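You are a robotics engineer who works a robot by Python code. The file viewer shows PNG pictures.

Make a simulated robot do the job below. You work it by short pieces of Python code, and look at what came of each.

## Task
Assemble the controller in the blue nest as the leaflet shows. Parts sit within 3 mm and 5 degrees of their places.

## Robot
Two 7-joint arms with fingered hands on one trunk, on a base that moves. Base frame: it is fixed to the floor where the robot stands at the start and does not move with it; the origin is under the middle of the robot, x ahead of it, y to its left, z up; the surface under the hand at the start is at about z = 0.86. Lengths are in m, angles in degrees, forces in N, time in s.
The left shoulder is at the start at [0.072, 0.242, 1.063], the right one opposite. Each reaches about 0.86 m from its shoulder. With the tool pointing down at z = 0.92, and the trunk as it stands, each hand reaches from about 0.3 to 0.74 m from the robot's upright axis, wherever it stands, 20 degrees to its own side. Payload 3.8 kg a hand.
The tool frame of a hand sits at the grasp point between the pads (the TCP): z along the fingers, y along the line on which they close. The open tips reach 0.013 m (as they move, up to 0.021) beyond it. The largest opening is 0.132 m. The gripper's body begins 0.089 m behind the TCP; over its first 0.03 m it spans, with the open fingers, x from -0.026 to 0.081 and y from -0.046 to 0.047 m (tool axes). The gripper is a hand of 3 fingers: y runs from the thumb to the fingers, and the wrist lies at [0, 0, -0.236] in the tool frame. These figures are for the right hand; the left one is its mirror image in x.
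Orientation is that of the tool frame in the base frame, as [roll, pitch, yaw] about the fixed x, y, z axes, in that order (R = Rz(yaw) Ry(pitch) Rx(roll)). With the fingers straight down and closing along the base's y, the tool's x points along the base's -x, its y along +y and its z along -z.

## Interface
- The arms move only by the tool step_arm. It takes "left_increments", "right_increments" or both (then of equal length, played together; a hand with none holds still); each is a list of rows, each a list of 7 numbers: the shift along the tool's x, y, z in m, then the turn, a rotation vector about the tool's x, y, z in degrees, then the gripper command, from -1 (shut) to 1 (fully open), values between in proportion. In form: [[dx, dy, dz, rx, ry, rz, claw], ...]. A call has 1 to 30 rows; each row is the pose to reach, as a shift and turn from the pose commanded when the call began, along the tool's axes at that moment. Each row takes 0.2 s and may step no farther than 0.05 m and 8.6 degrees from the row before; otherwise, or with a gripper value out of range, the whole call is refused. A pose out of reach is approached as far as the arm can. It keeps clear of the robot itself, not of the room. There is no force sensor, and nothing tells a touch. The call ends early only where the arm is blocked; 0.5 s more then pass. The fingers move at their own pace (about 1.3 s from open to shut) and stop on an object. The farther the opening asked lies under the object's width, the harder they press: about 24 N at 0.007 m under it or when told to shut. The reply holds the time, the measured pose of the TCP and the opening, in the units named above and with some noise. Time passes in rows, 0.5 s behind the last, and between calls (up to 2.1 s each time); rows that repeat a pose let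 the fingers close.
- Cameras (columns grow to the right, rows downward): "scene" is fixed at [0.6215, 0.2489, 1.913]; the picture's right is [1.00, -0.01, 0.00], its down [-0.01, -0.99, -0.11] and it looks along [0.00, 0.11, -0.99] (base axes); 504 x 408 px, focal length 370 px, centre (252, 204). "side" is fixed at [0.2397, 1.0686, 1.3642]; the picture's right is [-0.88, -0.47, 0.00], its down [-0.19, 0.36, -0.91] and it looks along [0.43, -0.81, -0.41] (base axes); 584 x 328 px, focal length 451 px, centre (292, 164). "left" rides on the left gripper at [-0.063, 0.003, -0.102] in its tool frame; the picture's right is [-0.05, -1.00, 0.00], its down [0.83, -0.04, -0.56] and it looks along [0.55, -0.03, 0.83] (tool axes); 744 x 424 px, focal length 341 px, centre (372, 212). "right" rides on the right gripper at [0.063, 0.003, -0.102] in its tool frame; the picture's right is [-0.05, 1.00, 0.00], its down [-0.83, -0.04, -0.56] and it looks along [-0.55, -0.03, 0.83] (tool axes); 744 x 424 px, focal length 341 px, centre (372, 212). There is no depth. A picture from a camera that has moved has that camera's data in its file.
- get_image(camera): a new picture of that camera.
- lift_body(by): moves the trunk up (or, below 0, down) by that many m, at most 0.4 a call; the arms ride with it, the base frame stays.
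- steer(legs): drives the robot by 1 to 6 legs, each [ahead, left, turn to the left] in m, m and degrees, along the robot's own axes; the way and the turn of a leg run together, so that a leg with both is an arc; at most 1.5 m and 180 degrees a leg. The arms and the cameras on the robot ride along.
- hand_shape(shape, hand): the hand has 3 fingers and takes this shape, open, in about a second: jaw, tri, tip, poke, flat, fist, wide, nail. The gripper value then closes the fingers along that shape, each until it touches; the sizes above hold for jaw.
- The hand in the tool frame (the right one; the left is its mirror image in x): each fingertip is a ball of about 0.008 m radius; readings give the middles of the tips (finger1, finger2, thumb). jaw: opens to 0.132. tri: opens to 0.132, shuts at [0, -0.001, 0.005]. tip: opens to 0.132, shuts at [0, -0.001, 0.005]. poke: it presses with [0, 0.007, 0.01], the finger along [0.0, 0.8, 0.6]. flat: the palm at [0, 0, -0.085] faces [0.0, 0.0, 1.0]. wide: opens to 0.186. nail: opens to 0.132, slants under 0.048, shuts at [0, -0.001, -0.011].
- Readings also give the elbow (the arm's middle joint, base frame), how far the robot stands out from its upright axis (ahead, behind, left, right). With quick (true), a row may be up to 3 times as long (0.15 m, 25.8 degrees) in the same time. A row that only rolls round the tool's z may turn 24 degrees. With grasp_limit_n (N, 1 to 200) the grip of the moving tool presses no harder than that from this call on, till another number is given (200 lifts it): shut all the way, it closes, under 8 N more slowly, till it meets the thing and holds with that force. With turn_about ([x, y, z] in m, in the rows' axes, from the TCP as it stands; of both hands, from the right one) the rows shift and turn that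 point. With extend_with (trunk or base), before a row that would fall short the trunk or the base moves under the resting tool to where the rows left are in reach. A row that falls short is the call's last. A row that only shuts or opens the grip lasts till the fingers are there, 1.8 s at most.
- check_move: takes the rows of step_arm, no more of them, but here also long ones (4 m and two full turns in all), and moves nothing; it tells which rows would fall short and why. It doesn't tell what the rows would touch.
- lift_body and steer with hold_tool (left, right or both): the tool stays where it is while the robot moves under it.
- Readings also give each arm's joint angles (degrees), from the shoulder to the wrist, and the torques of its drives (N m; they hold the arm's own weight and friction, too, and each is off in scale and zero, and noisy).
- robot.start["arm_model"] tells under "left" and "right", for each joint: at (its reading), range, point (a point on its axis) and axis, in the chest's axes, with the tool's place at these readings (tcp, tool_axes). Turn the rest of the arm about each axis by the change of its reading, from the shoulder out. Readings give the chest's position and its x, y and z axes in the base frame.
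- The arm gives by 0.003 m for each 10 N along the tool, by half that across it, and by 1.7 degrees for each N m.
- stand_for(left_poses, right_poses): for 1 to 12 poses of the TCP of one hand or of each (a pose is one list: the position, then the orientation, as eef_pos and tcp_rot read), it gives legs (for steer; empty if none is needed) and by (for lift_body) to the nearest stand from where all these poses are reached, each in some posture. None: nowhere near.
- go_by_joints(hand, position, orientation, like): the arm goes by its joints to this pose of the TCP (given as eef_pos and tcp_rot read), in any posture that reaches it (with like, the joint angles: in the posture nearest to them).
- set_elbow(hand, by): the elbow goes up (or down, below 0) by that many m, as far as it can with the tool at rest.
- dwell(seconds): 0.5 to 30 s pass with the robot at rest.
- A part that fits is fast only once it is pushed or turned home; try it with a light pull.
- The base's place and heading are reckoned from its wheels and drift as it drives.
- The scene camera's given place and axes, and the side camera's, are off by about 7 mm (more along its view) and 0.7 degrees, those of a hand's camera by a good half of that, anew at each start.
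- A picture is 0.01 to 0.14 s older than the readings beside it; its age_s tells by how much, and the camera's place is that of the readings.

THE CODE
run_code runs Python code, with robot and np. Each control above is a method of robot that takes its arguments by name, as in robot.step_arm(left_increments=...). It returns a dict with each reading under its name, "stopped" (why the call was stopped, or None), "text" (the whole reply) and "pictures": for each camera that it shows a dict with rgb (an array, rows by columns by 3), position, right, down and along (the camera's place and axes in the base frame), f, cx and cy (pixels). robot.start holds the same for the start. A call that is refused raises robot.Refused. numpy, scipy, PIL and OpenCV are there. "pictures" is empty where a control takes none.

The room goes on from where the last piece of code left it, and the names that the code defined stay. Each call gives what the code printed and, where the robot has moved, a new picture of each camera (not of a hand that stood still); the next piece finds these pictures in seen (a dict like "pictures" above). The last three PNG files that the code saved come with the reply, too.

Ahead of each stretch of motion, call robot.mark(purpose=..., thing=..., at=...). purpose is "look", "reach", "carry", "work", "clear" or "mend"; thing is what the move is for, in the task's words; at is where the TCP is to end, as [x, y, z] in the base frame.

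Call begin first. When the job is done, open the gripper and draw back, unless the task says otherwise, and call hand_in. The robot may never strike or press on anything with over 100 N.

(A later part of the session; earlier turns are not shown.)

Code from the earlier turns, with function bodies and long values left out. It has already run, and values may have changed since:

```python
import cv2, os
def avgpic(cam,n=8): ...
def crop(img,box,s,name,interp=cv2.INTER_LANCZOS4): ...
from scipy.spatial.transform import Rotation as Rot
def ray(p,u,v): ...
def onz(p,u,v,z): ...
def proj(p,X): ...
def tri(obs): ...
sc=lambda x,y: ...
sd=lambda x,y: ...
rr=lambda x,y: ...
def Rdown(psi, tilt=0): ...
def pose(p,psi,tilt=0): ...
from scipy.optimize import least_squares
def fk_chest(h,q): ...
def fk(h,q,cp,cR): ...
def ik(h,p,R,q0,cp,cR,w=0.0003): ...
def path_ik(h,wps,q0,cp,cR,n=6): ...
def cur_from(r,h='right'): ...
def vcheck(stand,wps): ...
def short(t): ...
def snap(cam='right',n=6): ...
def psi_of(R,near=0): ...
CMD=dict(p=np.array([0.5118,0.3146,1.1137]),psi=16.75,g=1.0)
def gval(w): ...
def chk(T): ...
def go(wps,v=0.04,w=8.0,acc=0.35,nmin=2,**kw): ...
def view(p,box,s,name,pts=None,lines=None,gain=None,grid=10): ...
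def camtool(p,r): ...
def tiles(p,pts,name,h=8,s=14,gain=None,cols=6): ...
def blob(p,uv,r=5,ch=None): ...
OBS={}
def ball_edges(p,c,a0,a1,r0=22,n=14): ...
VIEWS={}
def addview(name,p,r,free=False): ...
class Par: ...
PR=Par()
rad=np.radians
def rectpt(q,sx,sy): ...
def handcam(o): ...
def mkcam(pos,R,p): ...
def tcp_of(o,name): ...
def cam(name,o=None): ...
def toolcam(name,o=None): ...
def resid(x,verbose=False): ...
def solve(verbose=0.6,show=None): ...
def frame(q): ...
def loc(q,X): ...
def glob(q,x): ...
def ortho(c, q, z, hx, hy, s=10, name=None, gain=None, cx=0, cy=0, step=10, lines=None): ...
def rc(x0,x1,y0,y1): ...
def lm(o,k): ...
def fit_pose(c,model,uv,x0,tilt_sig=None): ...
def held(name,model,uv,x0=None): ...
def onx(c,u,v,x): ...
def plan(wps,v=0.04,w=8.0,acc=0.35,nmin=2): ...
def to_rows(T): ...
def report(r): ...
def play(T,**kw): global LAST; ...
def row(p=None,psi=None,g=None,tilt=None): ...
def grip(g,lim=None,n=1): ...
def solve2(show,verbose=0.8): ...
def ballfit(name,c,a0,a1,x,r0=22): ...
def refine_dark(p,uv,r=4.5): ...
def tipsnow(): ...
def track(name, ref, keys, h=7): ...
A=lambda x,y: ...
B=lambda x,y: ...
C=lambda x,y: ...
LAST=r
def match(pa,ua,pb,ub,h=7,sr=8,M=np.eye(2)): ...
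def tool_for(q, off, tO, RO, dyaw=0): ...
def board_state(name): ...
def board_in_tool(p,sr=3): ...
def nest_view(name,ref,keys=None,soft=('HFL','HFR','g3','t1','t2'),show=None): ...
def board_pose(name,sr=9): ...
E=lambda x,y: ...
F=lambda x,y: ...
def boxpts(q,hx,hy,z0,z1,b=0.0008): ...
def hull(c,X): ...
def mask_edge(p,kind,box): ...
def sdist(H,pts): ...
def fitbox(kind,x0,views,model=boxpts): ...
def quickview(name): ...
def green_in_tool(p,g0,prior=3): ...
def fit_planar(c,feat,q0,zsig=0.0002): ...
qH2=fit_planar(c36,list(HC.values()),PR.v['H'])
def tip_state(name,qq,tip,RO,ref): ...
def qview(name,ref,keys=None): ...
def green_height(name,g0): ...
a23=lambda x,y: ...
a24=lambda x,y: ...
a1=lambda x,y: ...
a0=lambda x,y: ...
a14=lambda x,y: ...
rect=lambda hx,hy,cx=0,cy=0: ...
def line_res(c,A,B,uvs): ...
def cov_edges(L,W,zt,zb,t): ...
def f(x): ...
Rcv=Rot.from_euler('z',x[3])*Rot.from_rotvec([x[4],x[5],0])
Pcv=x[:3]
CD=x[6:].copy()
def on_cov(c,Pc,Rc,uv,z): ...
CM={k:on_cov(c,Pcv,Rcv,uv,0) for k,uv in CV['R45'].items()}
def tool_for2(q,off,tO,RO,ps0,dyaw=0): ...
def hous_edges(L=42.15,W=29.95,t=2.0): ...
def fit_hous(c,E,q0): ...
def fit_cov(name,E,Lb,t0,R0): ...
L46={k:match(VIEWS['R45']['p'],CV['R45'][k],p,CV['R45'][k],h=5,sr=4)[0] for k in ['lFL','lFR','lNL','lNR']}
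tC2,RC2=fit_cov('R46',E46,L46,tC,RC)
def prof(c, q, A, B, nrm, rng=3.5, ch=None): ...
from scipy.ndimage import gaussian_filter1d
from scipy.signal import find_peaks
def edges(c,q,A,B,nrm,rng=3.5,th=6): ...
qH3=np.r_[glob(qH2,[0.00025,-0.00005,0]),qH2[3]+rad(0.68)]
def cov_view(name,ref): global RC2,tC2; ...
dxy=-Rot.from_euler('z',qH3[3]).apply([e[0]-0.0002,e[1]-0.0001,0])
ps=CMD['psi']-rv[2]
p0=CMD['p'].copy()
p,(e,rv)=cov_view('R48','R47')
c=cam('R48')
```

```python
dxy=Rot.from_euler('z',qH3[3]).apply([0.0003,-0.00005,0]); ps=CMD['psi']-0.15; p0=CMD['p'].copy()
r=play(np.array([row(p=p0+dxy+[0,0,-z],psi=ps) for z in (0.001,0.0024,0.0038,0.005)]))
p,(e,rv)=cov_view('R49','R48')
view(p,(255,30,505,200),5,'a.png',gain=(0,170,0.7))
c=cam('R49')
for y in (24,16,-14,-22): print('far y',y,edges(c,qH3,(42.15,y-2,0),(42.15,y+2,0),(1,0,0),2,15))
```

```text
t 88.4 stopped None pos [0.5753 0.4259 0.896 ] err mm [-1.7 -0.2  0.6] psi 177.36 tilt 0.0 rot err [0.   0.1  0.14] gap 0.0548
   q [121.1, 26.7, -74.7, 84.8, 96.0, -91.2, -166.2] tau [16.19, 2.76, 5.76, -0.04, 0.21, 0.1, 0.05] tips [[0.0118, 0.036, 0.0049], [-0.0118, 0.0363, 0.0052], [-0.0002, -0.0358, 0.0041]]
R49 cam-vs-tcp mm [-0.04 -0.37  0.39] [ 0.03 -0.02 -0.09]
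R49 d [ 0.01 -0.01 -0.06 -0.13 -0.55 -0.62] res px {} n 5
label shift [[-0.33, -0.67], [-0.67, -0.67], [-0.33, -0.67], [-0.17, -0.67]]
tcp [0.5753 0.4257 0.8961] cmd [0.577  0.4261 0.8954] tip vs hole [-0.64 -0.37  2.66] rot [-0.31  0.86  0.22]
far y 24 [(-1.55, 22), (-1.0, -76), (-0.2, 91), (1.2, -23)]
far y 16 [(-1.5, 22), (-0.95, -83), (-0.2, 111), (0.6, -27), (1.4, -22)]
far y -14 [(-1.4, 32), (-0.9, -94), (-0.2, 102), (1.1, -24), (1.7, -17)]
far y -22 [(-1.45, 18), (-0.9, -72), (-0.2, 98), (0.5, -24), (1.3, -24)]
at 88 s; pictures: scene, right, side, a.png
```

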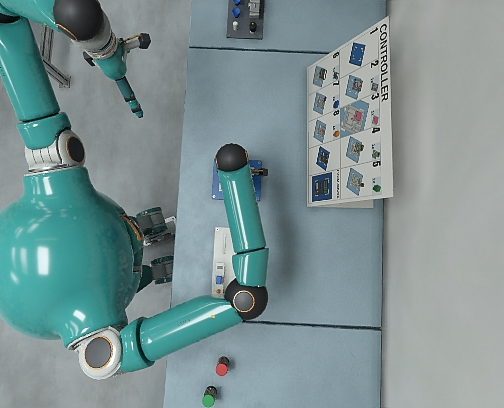

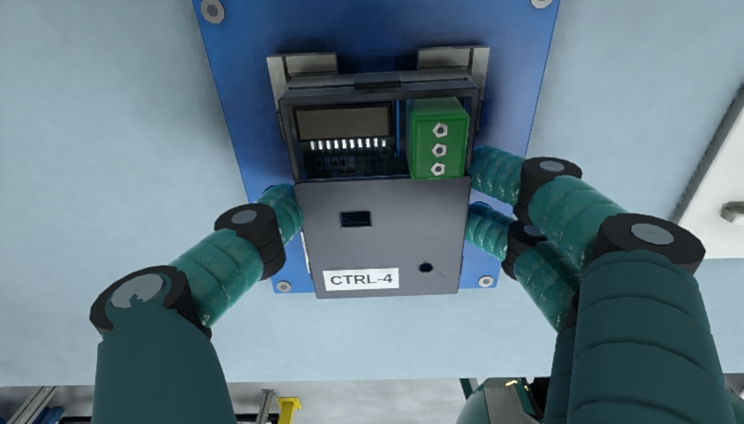

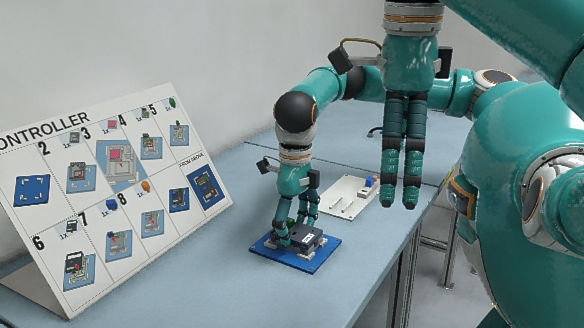

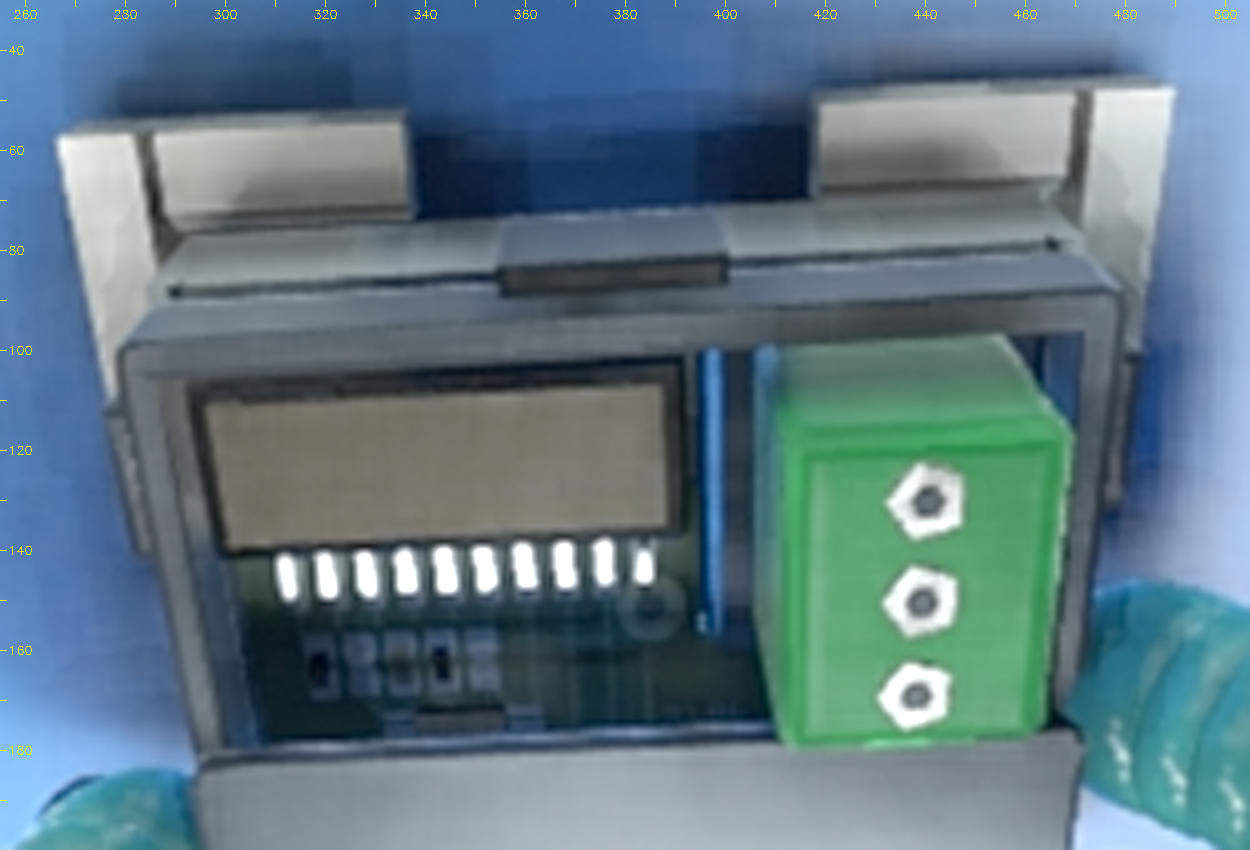

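```python
robot.mark(purpose='work',thing='dark cover',at=[0.5757,0.4261,0.8935])
dxy=Rot.from_euler('z',qH3[3]).apply([0.0004,0.0002,0]); p0=CMD['p'].copy()
r=play(np.array([row(p=p0+dxy+[0,0,-z]) for z in (0.0012,0.0025,0.0038,0.005)]))
p,(e,rv)=cov_view('R50','R49')
view(p,(255,30,505,200),5,'a.png',gain=(0,170,0.7))
c=cam('R50')
for y in (24,16,-14,-22): print('far y',y,edges(c,qH3,(42.15,y-2,0),(42.15,y+2,0),(1,0,0),2,15))
pd=snap('side',8); view(pd,(255,205,345,275),12,'b.png',gain=(0,200,0.7))
```

```text
t 89.4 stopped None pos [0.5769 0.426  0.894 ] err mm [-0.5 -0.3  3.6] psi 177.36 tilt 0.0 rot err [0.   0.1  0.14] gap 0.0548
   q [120.8, 26.5, -74.8, 84.5, 95.8, -91.1, -166.4] tau [15.07, 2.74, 4.74, -0.12, -0.01, 0.31, 0.02] tips [[0.0118, 0.036, 0.0049], [-0.0118, 0.0363, 0.0052], [-0.0002, -0.0358, 0.0041]]
R50 cam-vs-tcp mm [-1.88  0.02 -0.6 ] [-0.19  0.   -0.07]
R50 d [-0.15  0.32  0.06  0.02 -0.32 -0.22] res px {} n 5
label shift [[-0.5, 0.5], [-0.17, 1.0], [-0.33, 0.83], [-0.17, 1.0]]
tcp [0.5758 0.4263 0.8938] cmd [0.5774 0.4263 0.8904] tip vs hole [-0.15  0.29  0.28] rot [-0.41  0.88  0.26]
far y 24 [(-0.55, 28), (0.15, 48), (1.25, -23)]
far y 16 [(-0.6, 17), (0.1, 59), (0.75, -25), (1.45, -26)]
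far y -14 [(0.0, 46), (1.05, -27)]
far y -22 [(-0.35, 34), (0.05, 26), (1.3, -33)]
at 89 s; pictures: scene, side, a.png, b.png
```

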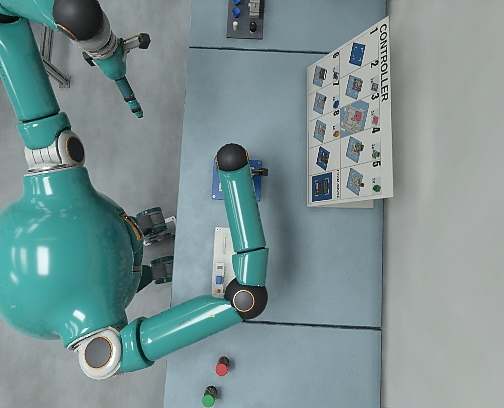

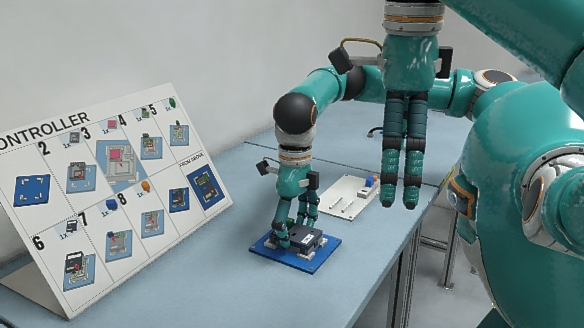

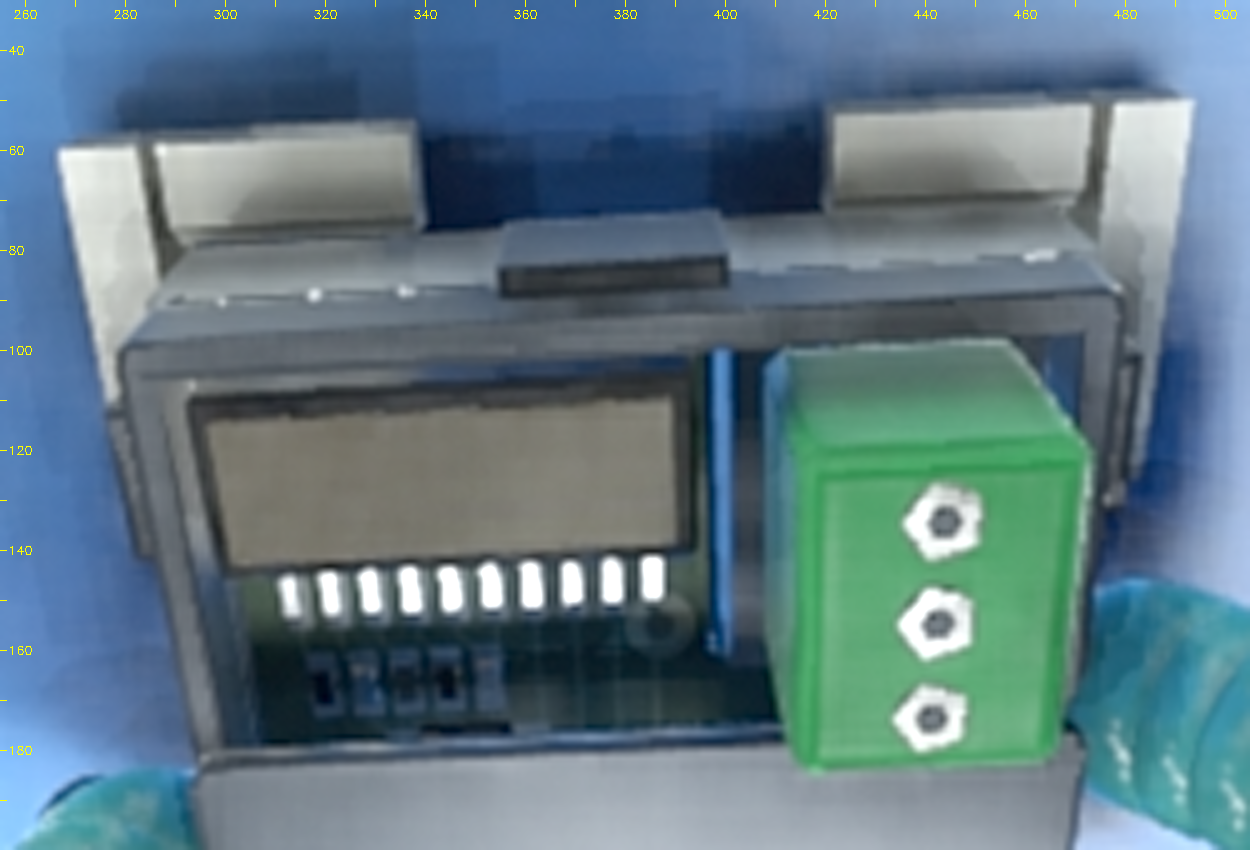

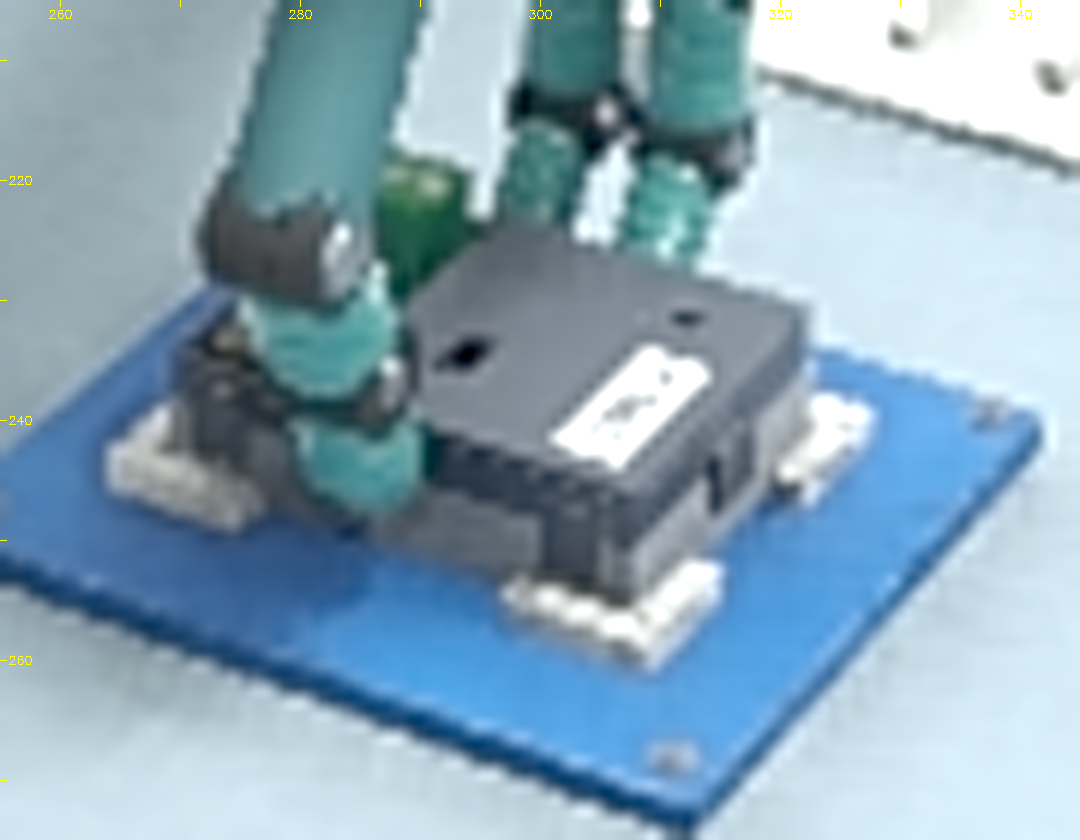

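```python
p0=CMD['p'].copy()
r=play(np.array([row(p=p0+[0,0,-z]) for z in (0.002,0.004,0.0055)]),grasp_limit_n=22)
p,(e,rv)=cov_view('R51','R50')
view(p,(255,30,505,200),5,'a.png',gain=(0,170,0.7))
c=cam('R51')
for y in (24,16,-14,-22): print('far y',y,edges(c,qH3,(42.15,y-2,0),(42.15,y+2,0),(1,0,0),2,15))
pd=snap('side',8); view(pd,(255,205,345,275),12,'b.png',gain=(0,200,0.7))
def cov_abs(name,Lb):
    c=cam(name); K=list(Lb); m=np.array([CM[k] for k in K])/1000
    s=least_squares(lambda x:(proj(c,glob(qH3+x+[0,0,0.0096,0],m))-np.array([Lb[k] for k in K])).ravel(),np.zeros(4),x_scale=1e-3); print(name,'cover by label',np.round(s.x*1000,2),np.round(s.fun,1))
for n in ('R49','R50','R51'):
    pp=VIEWS[n]['p']; Lb={k:match(VIEWS['R46']['p'],L46[k],pp,L46[k],h=5,sr=4)[0] for k in L46}
    c=cam(n); print(n,[np.round(loc(qH3,onz(c,*Lb[k],0.8950))*1000-CM[k],2)[:2].tolist() for k in Lb])
```

```text
t 90.1 stopped None pos [0.5761 0.4265 0.8938] err mm [-1.3  0.2  8.9] psi 177.36 tilt 0.0 rot err [ 0.1  -0.    0.14] gap 0.0542
   q [120.7, 26.5, -74.7, 84.6, 95.5, -91.0, -166.4] tau [10.28, 1.45, 2.09, 0.1, -0.34, 0.56, 0.03] tips [[0.0118, 0.036, 0.0049], [-0.0118, 0.0363, 0.0052], [0.0001, -0.035, 0.0036]]
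R51 cam-vs-tcp mm [-0.44 -1.6  -1.03] [ 0.01 -0.03 -0.03]
R51 d [ 0.12  0.48 -0.23 -0.33 -0.69 -0.71] res px {} n 5
label shift [[-0.5, 2.33], [0.0, 2.5], [-0.5, 2.67], [0.0, 2.67]]
tcp [0.576  0.4262 0.8931] cmd [0.5774 0.4263 0.8849] tip vs hole [ 0.04  0.14 -0.43] rot [-0.23  0.75  0.25]
far y 24 [(-1.85, 17), (-0.25, 65), (0.4, -26), (1.25, -21), (1.55, -22)]
far y 16 [(-0.3, 69), (1.2, -23)]
far y -14 [(-1.85, 20), (-0.2, 53), (1.35, -30)]
far y -22 [(-1.85, 33), (-0.1, 52), (1.1, -32)]
R49 [[-3.11, 0.32], [-3.19, -0.31], [-3.47, 0.4], [-3.49, -0.54]]
R50 [[-1.02, 0.5], [-1.42, 0.26], [-1.38, 0.54], [-1.53, 0.23]]
R51 [[-1.17, 0.32], [-1.3, 0.1], [-1.52, 0.43], [-1.47, 0.07]]
at 90 s; pictures: scene, side, a.png, b.png
```

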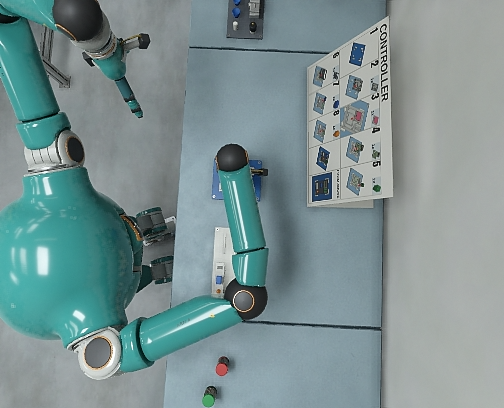

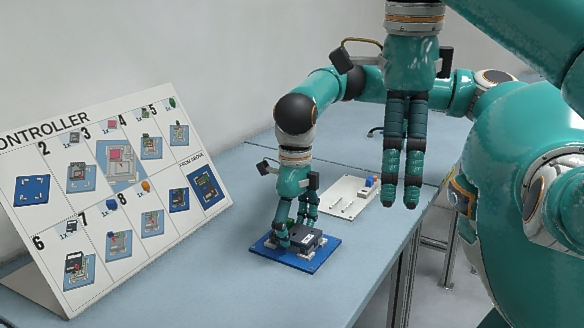

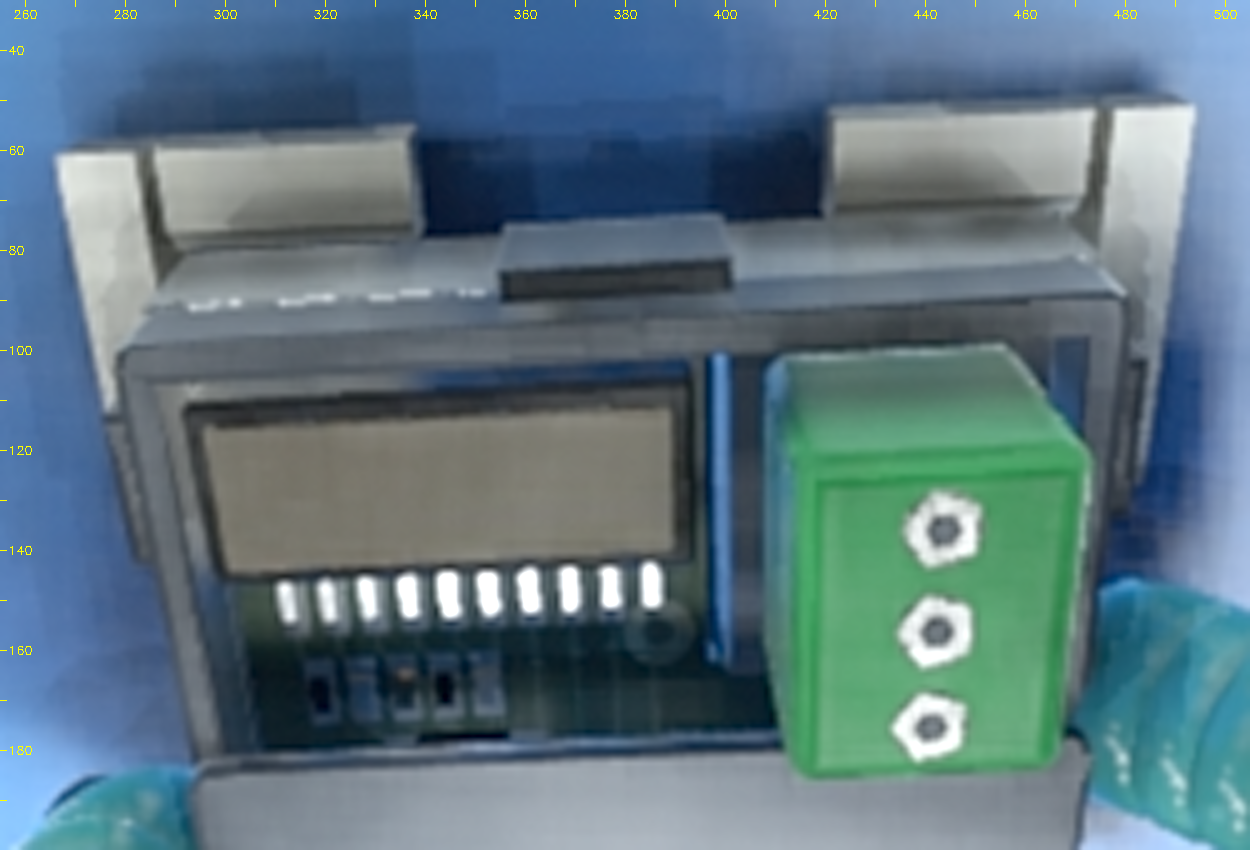

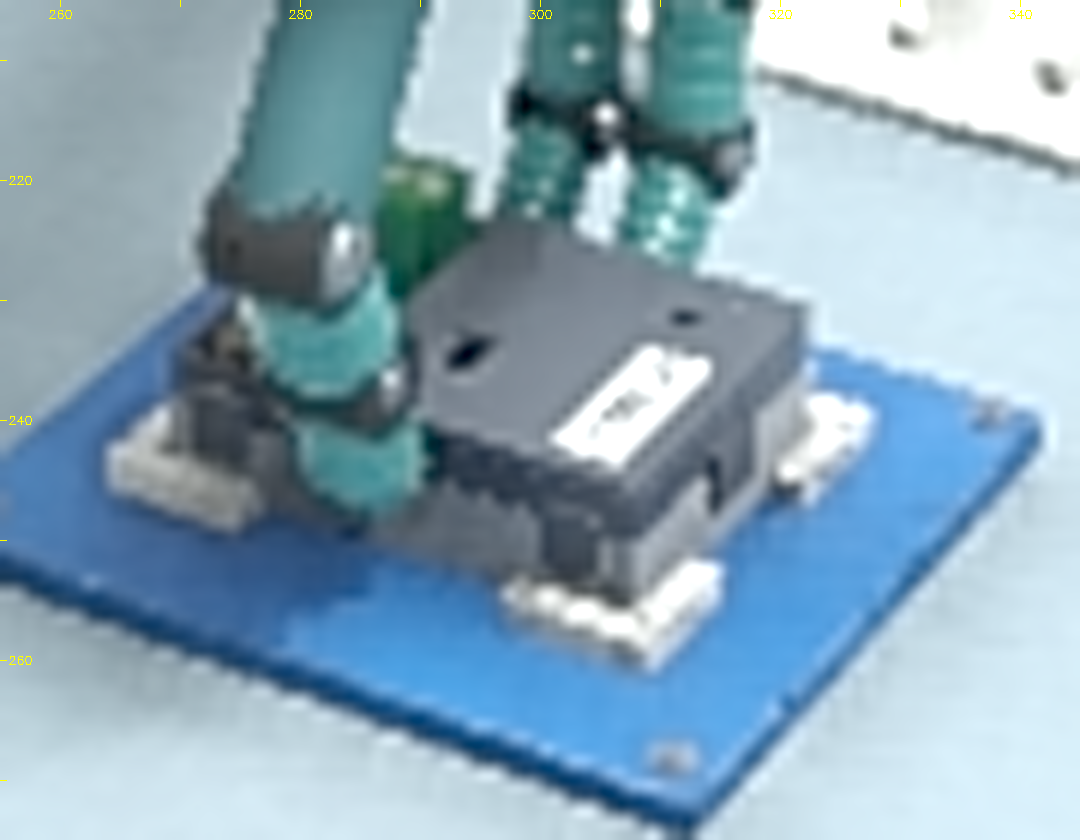

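```python
def grey(c): return cv2.cvtColor(c['f32'].astype(np.float32),cv2.COLOR_RGB2GRAY)
def edge_pts(c,Pc,Rc,A,B,n=4,rng=2.0,sign=0):
    # find sub-pixel edge near the projected model edge A-B (mm, cover frame); returns px points
    im=c['f32'].astype(np.float32); out=[]
    a,b=proj(c,Rc.apply(np.array(A)/1000)+Pc),proj(c,Rc.apply(np.array(B)/1000)+Pc); d=(b-a)/np.linalg.norm(b-a); nn=np.array([-d[1],d[0]])
    o=np.arange(-rng-2,rng+2.001,0.1)
    for i in range(n):
        t=np.linspace(i/n,(i+1)/n,12); P=a+t[:,None,None]*(b-a)+o[None,:,None]*nn
        v=cv2.remap(im,(P[...,0]-.5).astype(np.float32),(P[...,1]-.5).astype(np.float32),cv2.INTER_CUBIC).mean(0)
        g=np.linalg.norm(gaussian_filter1d(v,5,axis=0,order=1),axis=1); g[np.abs(o)>rng]=0; j=g.argmax()
        out.append((a+t.mean()*(b-a)+o[j]*nn,g[j]*10))
    return out
W=29.95;L=CD[3];zt=CD[0];t=CD[2]
lab=[CM[k] for k in ['lFL','lFR','lNR','lNL']]
def sh(A,B,f=0.12): A,B=np.array(A),np.array(B); return A+f*(B-A),B-f*(B-A)
ME={'pn':[(-L,27,0),(-L,-27,0)],'plN':[(-40,W,0),(-37.5,W,0)],'pl':[(-24,W,0),(-16,W,0)],'pr':[(-40,-W,0),(-18,-W,0)],'fo':[(L,26,zt),(L,10,zt)],'fo2':[(L,-10,zt),(L,-26,zt)],'wl':[(16,W,zt),(25,W,zt)],'wr':[(20,-W,zt),(26,-W,zt)],
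 'l0':sh(lab[0],lab[1]),'l1':sh(lab[1],lab[2]),'l2':sh(lab[2],lab[3]),'l3':sh(lab[3],lab[0]),'tb':[(44.6,5.5,-5.5),(44.6,-5.5,-5.5)]}
def cov_fit(name,Pc,Rc,show=None,fixtilt=False):
    c=cam(name)
    for it in range(2):
        E={k:edge_pts(c,Pc,Rc,*ME[k],n=1 if k in('plN','l1','l3','wr') else 2,rng=3 if it==0 else 1.5) for k in ME}
        def f(x):
            R=Rot.from_rotvec(x[3:])*Rc; return np.concatenate([line_res(c,*(R.apply(np.array(ME[k])/1000)+Pc+x[:3]),[e[0] for e in E[k]]) for k in E])/0.25
        s=least_squares(f,np.zeros(6),x_scale=1e-3,loss='soft_l1'); Pc=Pc+s.x[:3]; Rc=Rot.from_rotvec(s.x[3:])*Rc
    print(name,Pc,np.round(Rc.as_euler('xyz',degrees=True),2),'sd',np.round(np.sqrt(np.diag(np.linalg.inv(s.jac.T@s.jac)))*np.r_[[1000]*3,[57.3]*3],2)); print('   ',np.round(s.fun*.25,1))
    if show: view(c,(265,60,495,310),4,show,gain=(0,190,0.75),pts=[e[0] for k in E for e in E[k]])
    return Pc,Rc
CF={}
CF['R43']=cov_fit('R43',Pcv+[-0.0008,0.0008,0],Rcv); CF['R44']=cov_fit('R44',Pcv,Rcv,'a.png'); CF['R45']=cov_fit('R45',Pcv,Rcv)
for n in ['R46','R48','R49','R50','R51']:
    P,Rr=tcp_of(PR.v,n); CF[n]=cov_fit(n,P+Rr.apply(tC2)+([0,0,0.0007] if n=='R51' else 0),Rr*RC2,'b.png'); print('    in H',np.round(loc(qH3,CF[n][0])*1000,2))
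```

```text
R43 [0.7188 0.2544 0.8801] [ -1.14   1.46 141.99] sd [0.08 0.19 0.47 0.6  0.68 0.16]
    [ 0.2 -0.2 -0.  -0.8 -0.2  0.8  0.8 -0.   0.1  0.2  0.2  0.2  0.2 -0.7  0.3  0.3  1.   0.4  0.4  0.3 -0.2 -0.2]
R44 [0.7191 0.254  0.88  ] [ -0.41   2.02 141.85] sd [0.06 0.08 0.17 0.37 0.31 0.12]
    [ 0.1 -0.   0.4 -0.2 -0.1 -1.1  0.9  0.   0.1  0.1  0.1  0.2  0.  -0.2  0.8  1.   0.9  0.1  0.2  0.7 -0.6 -0.6]
R45 [0.7206 0.2537 0.8786] [  0.2    0.76 141.55] sd [0.06 0.07 0.13 0.28 0.27 0.1 ]
    [ 0.1 -0.1 -0.1 -1.4 -0.4  1.1 -0.1 -0.2 -0.2 -0.1  0.   0.1 -0.  -0.   0.   0.2 -0.3  0.3  0.3  0.5  1.4  1.3]
R46 [0.5719 0.4252 0.9182] [-0.32  0.86 -3.3 ] sd [0.07 0.07 0.13 0.42 0.16 0.13]
    [ 0.3 -0.1 -0.3 -1.5 -0.7  0.5  1.3  0.   0.  -0.3 -0.2  0.2  0.   0.  -0.  -0.   0.5  0.4  0.5  0.3  1.4  1.4]
    in H [-1.73 -0.94 32.81]
R48 [0.5738 0.4262 0.9044] [-0.52  0.74 -2.33] sd [0.07 0.07 0.14 0.44 0.16 0.12]
    [ 0.3 -0.2 -0.2 -1.3 -0.6  0.4  1.4  0.  -0.1 -0.2 -0.2  0.2 -0.  -0.  -0.   0.1  0.4  0.4  0.4  0.4  1.4  1.4]
    in H [ 0.09  0.15 19.03]
R49 [0.5727 0.4258 0.8965] [ 0.32  1.64 -2.74] sd [0.07 0.07 0.14 0.4  0.16 0.1 ]
    [-0.  -0.1 -0.2 -1.3 -0.8  1.6  0.1 -0.  -0.2 -0.  -0.2  0.2 -0.  -0.   0.2  0.3  0.   0.6  0.7  0.3  1.   0.9]
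    in H [-0.98 -0.29 11.12]
R50 [0.5731 0.4265 0.8942] [-0.07  2.66 -2.58] sd [0.07 0.07 0.14 0.44 0.18 0.12]
    [-0.1 -0.1 -0.3 -1.3 -0.9  1.5  0.1 -0.2 -0.2  0.  -0.1  0.1  0.  -0.1  0.2  0.5 -0.1  0.6  0.7  0.3  0.8  0.8]
    in H [-0.65  0.42  8.87]
R51 [0.5731 0.4264 0.894 ] [-0.22  3.12 -2.44] sd [0.09 0.1  0.21 0.57 0.23 0.16]
    [-0.1 -0.2 -0.3 -1.3 -0.9  1.4  0.6 -0.3 -0.3  0.1 -0.   0.2 -0.  -0.3  0.4  0.6 -0.1  0.6  0.7  0.3  0.5  0.5]
    in H [-0.64  0.37  8.62]
at 90 s; pictures: a.png, b.png
```

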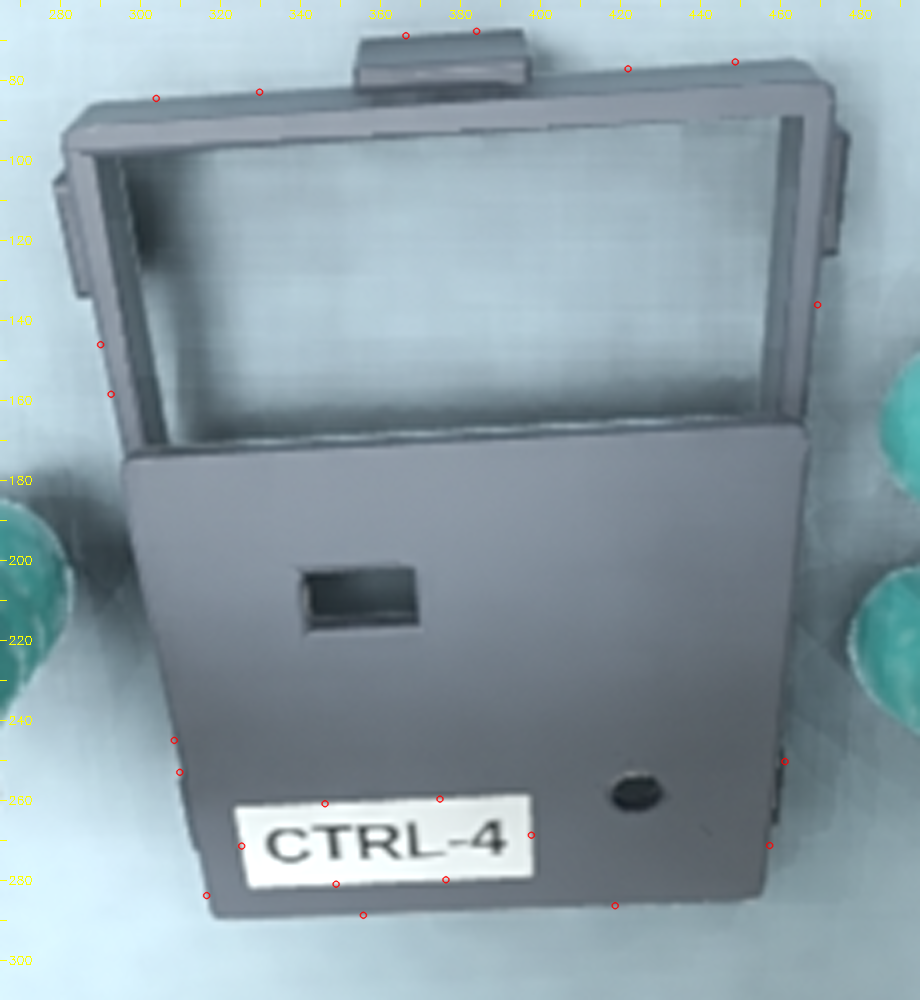

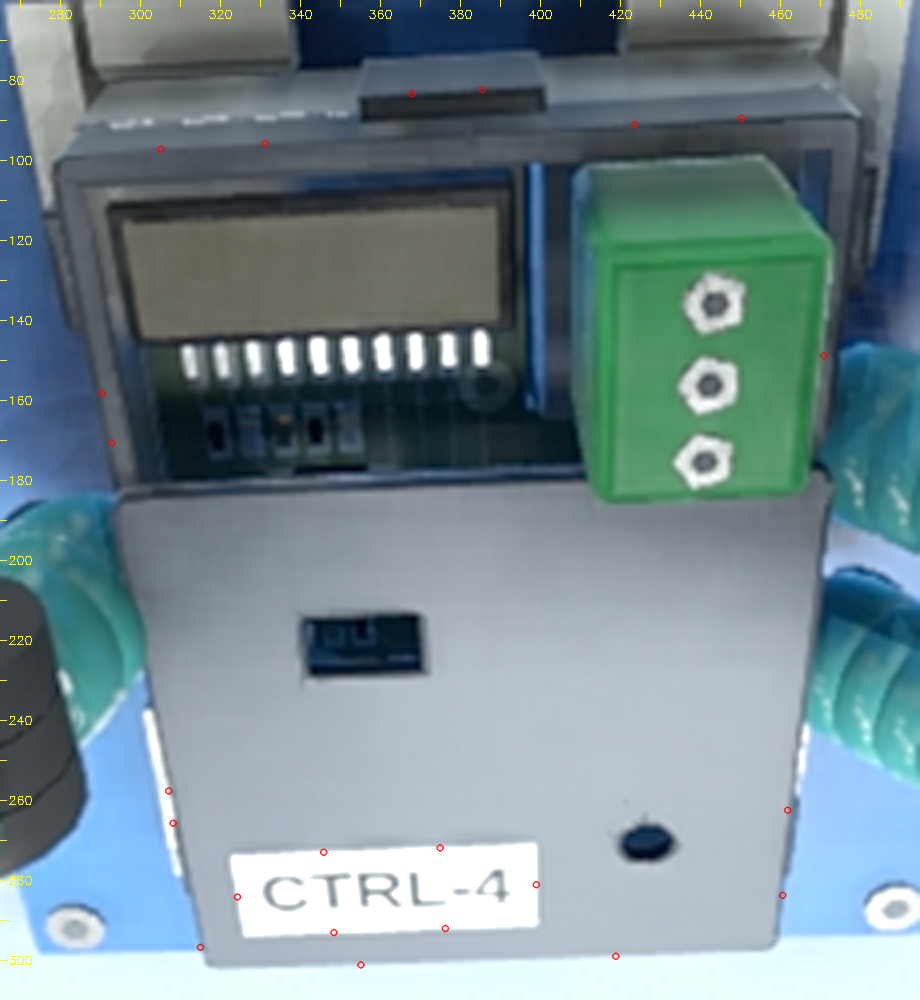

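```python
p0=CMD['p'].copy()
r=play(np.array([row(p=np.r_[p0[:2],z]) for z in (0.889,0.892,0.894,0.8952)]))
p,(e,rv)=cov_view('R52','R51')
view(p,(255,30,505,200),5,'a.png',gain=(0,170,0.7))
for u in [(443.5,135.7),(440.8,175.3),(340,150),(356,89)]: print(u,np.round(match(VIEWS['R51']['p'],u,p,u,h=6,sr=8)[0]-u,2))
pd2=snap('side',8); view(pd2,(255,205,345,275),12,'b.png',gain=(0,200,0.7))
```

```text
t 91.4 stopped None pos [0.5765 0.4257 0.8955] err mm [-0.9 -0.6  0.3] psi 177.36 tilt 0.0 rot err [0.11 0.2  0.04] gap 0.054
   q [120.8, 26.7, -74.4, 84.6, 95.8, -91.4, -166.4] tau [16.96, 3.82, 5.71, -0.58, -0.23, -0.1, 0.01] tips [[0.0118, 0.036, 0.0049], [-0.0125, 0.0354, 0.0045], [0.0001, -0.035, 0.0036]]
R52 cam-vs-tcp mm [-1.31  0.21  0.16] [-0.07  0.03  0.03]
R52 d [ 0.85 -0.17  0.42 -0.33 -0.69 -0.31] res px {} n 5
label shift [[-0.83, 0.33], [-0.67, 1.0], [-1.0, 1.0], [-0.67, 1.33]]
tcp [0.5767 0.4256 0.896 ] cmd [0.5774 0.4263 0.8952] tip vs hole [ 0.77 -0.37  2.53] rot [-0.28  0.98  0.2 ]
(443.5, 135.7) [-1.   -2.67]
(440.8, 175.3) [-1.   -2.67]
(340, 150) [ 0.   -1.67]
(356, 89) [ 0.17 -1.  ]
at 91 s; pictures: scene, right, side, a.png, b.png
```

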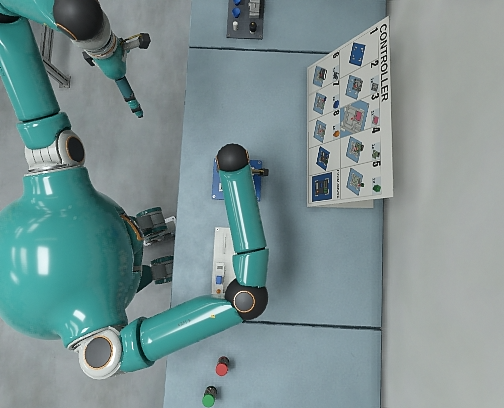

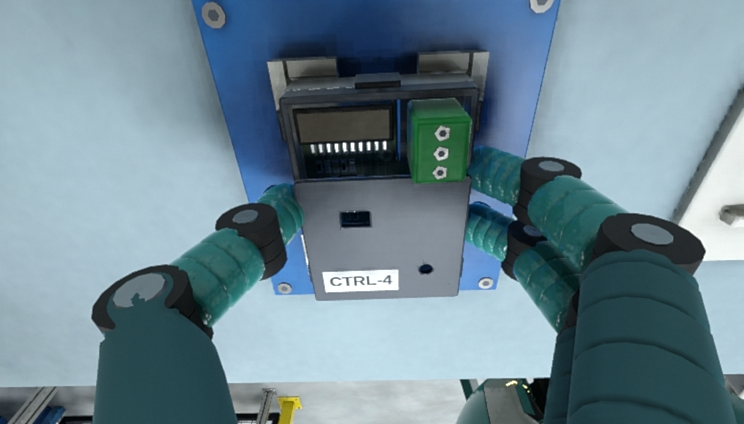

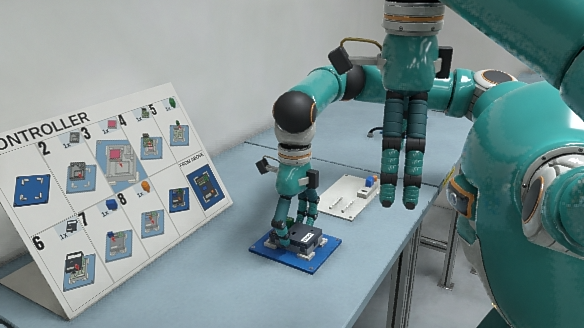

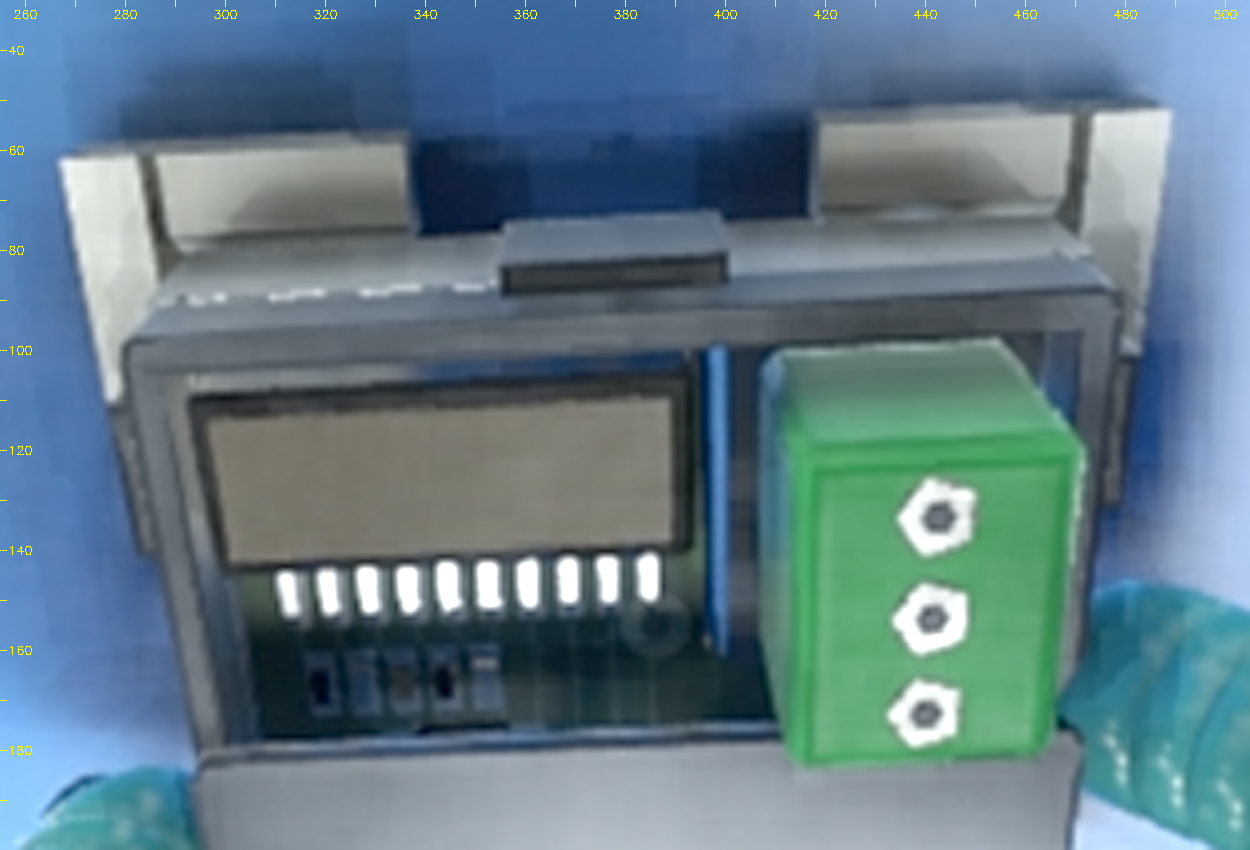

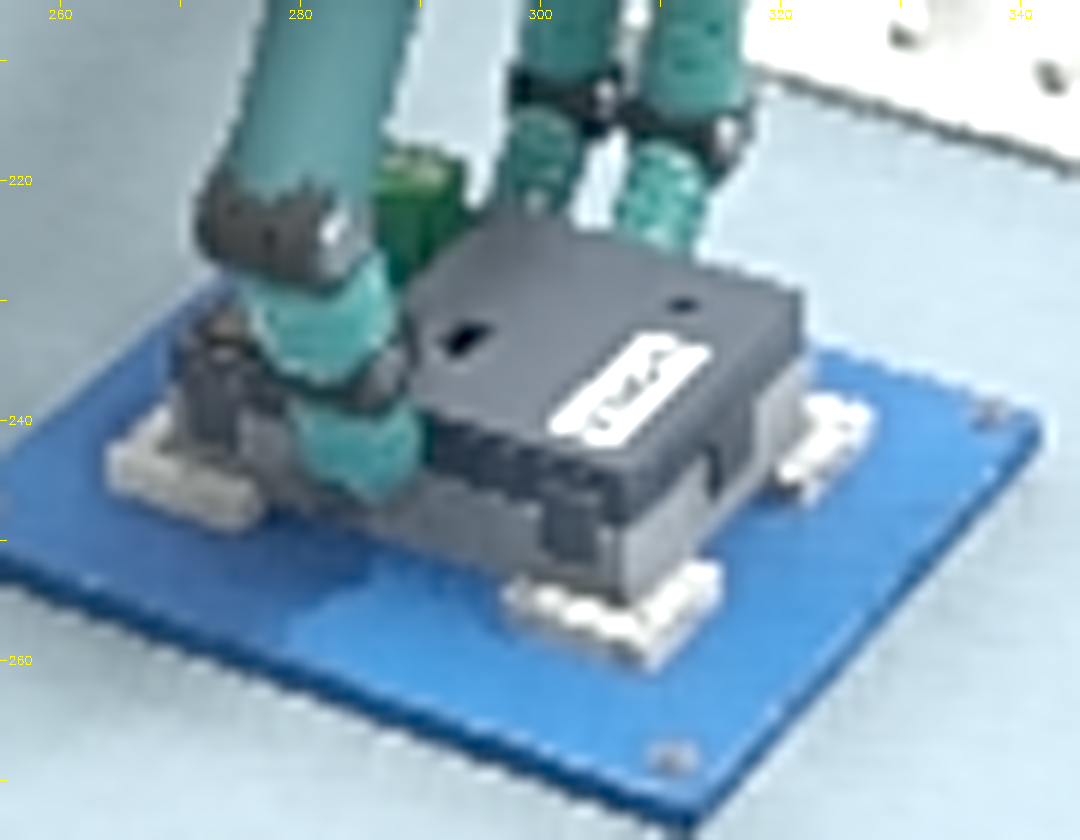

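```python
r=play(np.array([row()]*2),grasp_limit_n=2)
p,(e,rv)=cov_view('R53','R52')
view(p,(255,30,505,200),5,'a.png',gain=(0,170,0.7))
for u in [(442.5,133),(439.8,172.6),(340,148),(356,88)]: print(u,np.round(match(VIEWS['R52']['p'],u,p,u,h=6,sr=8)[0]-u,2))
pd3=snap('side',8); view(pd3,(255,205,345,275),12,'b.png',gain=(0,200,0.7))
```

```text
t 92.3 stopped None pos [0.5765 0.4255 0.8953] err mm [-0.9 -0.8  0.1] psi 177.36 tilt 0.0 rot err [0.   0.1  0.14] gap 0.0561
   q [120.8, 26.6, -74.4, 84.6, 95.8, -91.4, -166.5] tau [17.18, 3.53, 5.98, -0.38, -0.13, 0.11, 0.0] tips [[0.0118, 0.036, 0.0049], [-0.0114, 0.0359, 0.0055], [0.0004, -0.0374, 0.0042]]
R53 cam-vs-tcp mm [-1.36  0.22  0.21] [-0.05  0.1  -0.04]
R53 d [ 0.84 -0.15  0.4  -0.18 -0.76 -0.58] res px {} n 5
label shift [[-2.0, -0.5], [-2.0, 0.33], [-2.0, 0.17], [-2.0, 0.83]]
tcp [0.5767 0.4255 0.8958] cmd [0.5774 0.4263 0.8952] tip vs hole [ 0.74 -0.55  2.33] rot [-0.36  0.91  0.25]
(442.5, 133) [-2.5  -0.33]
(439.8, 172.6) [-2.5  -0.33]
(340, 148) [ 6.83 -0.83]
(356, 88) [-1.67 -0.5 ]
at 92 s; pictures: scene, side, a.png, b.png
```

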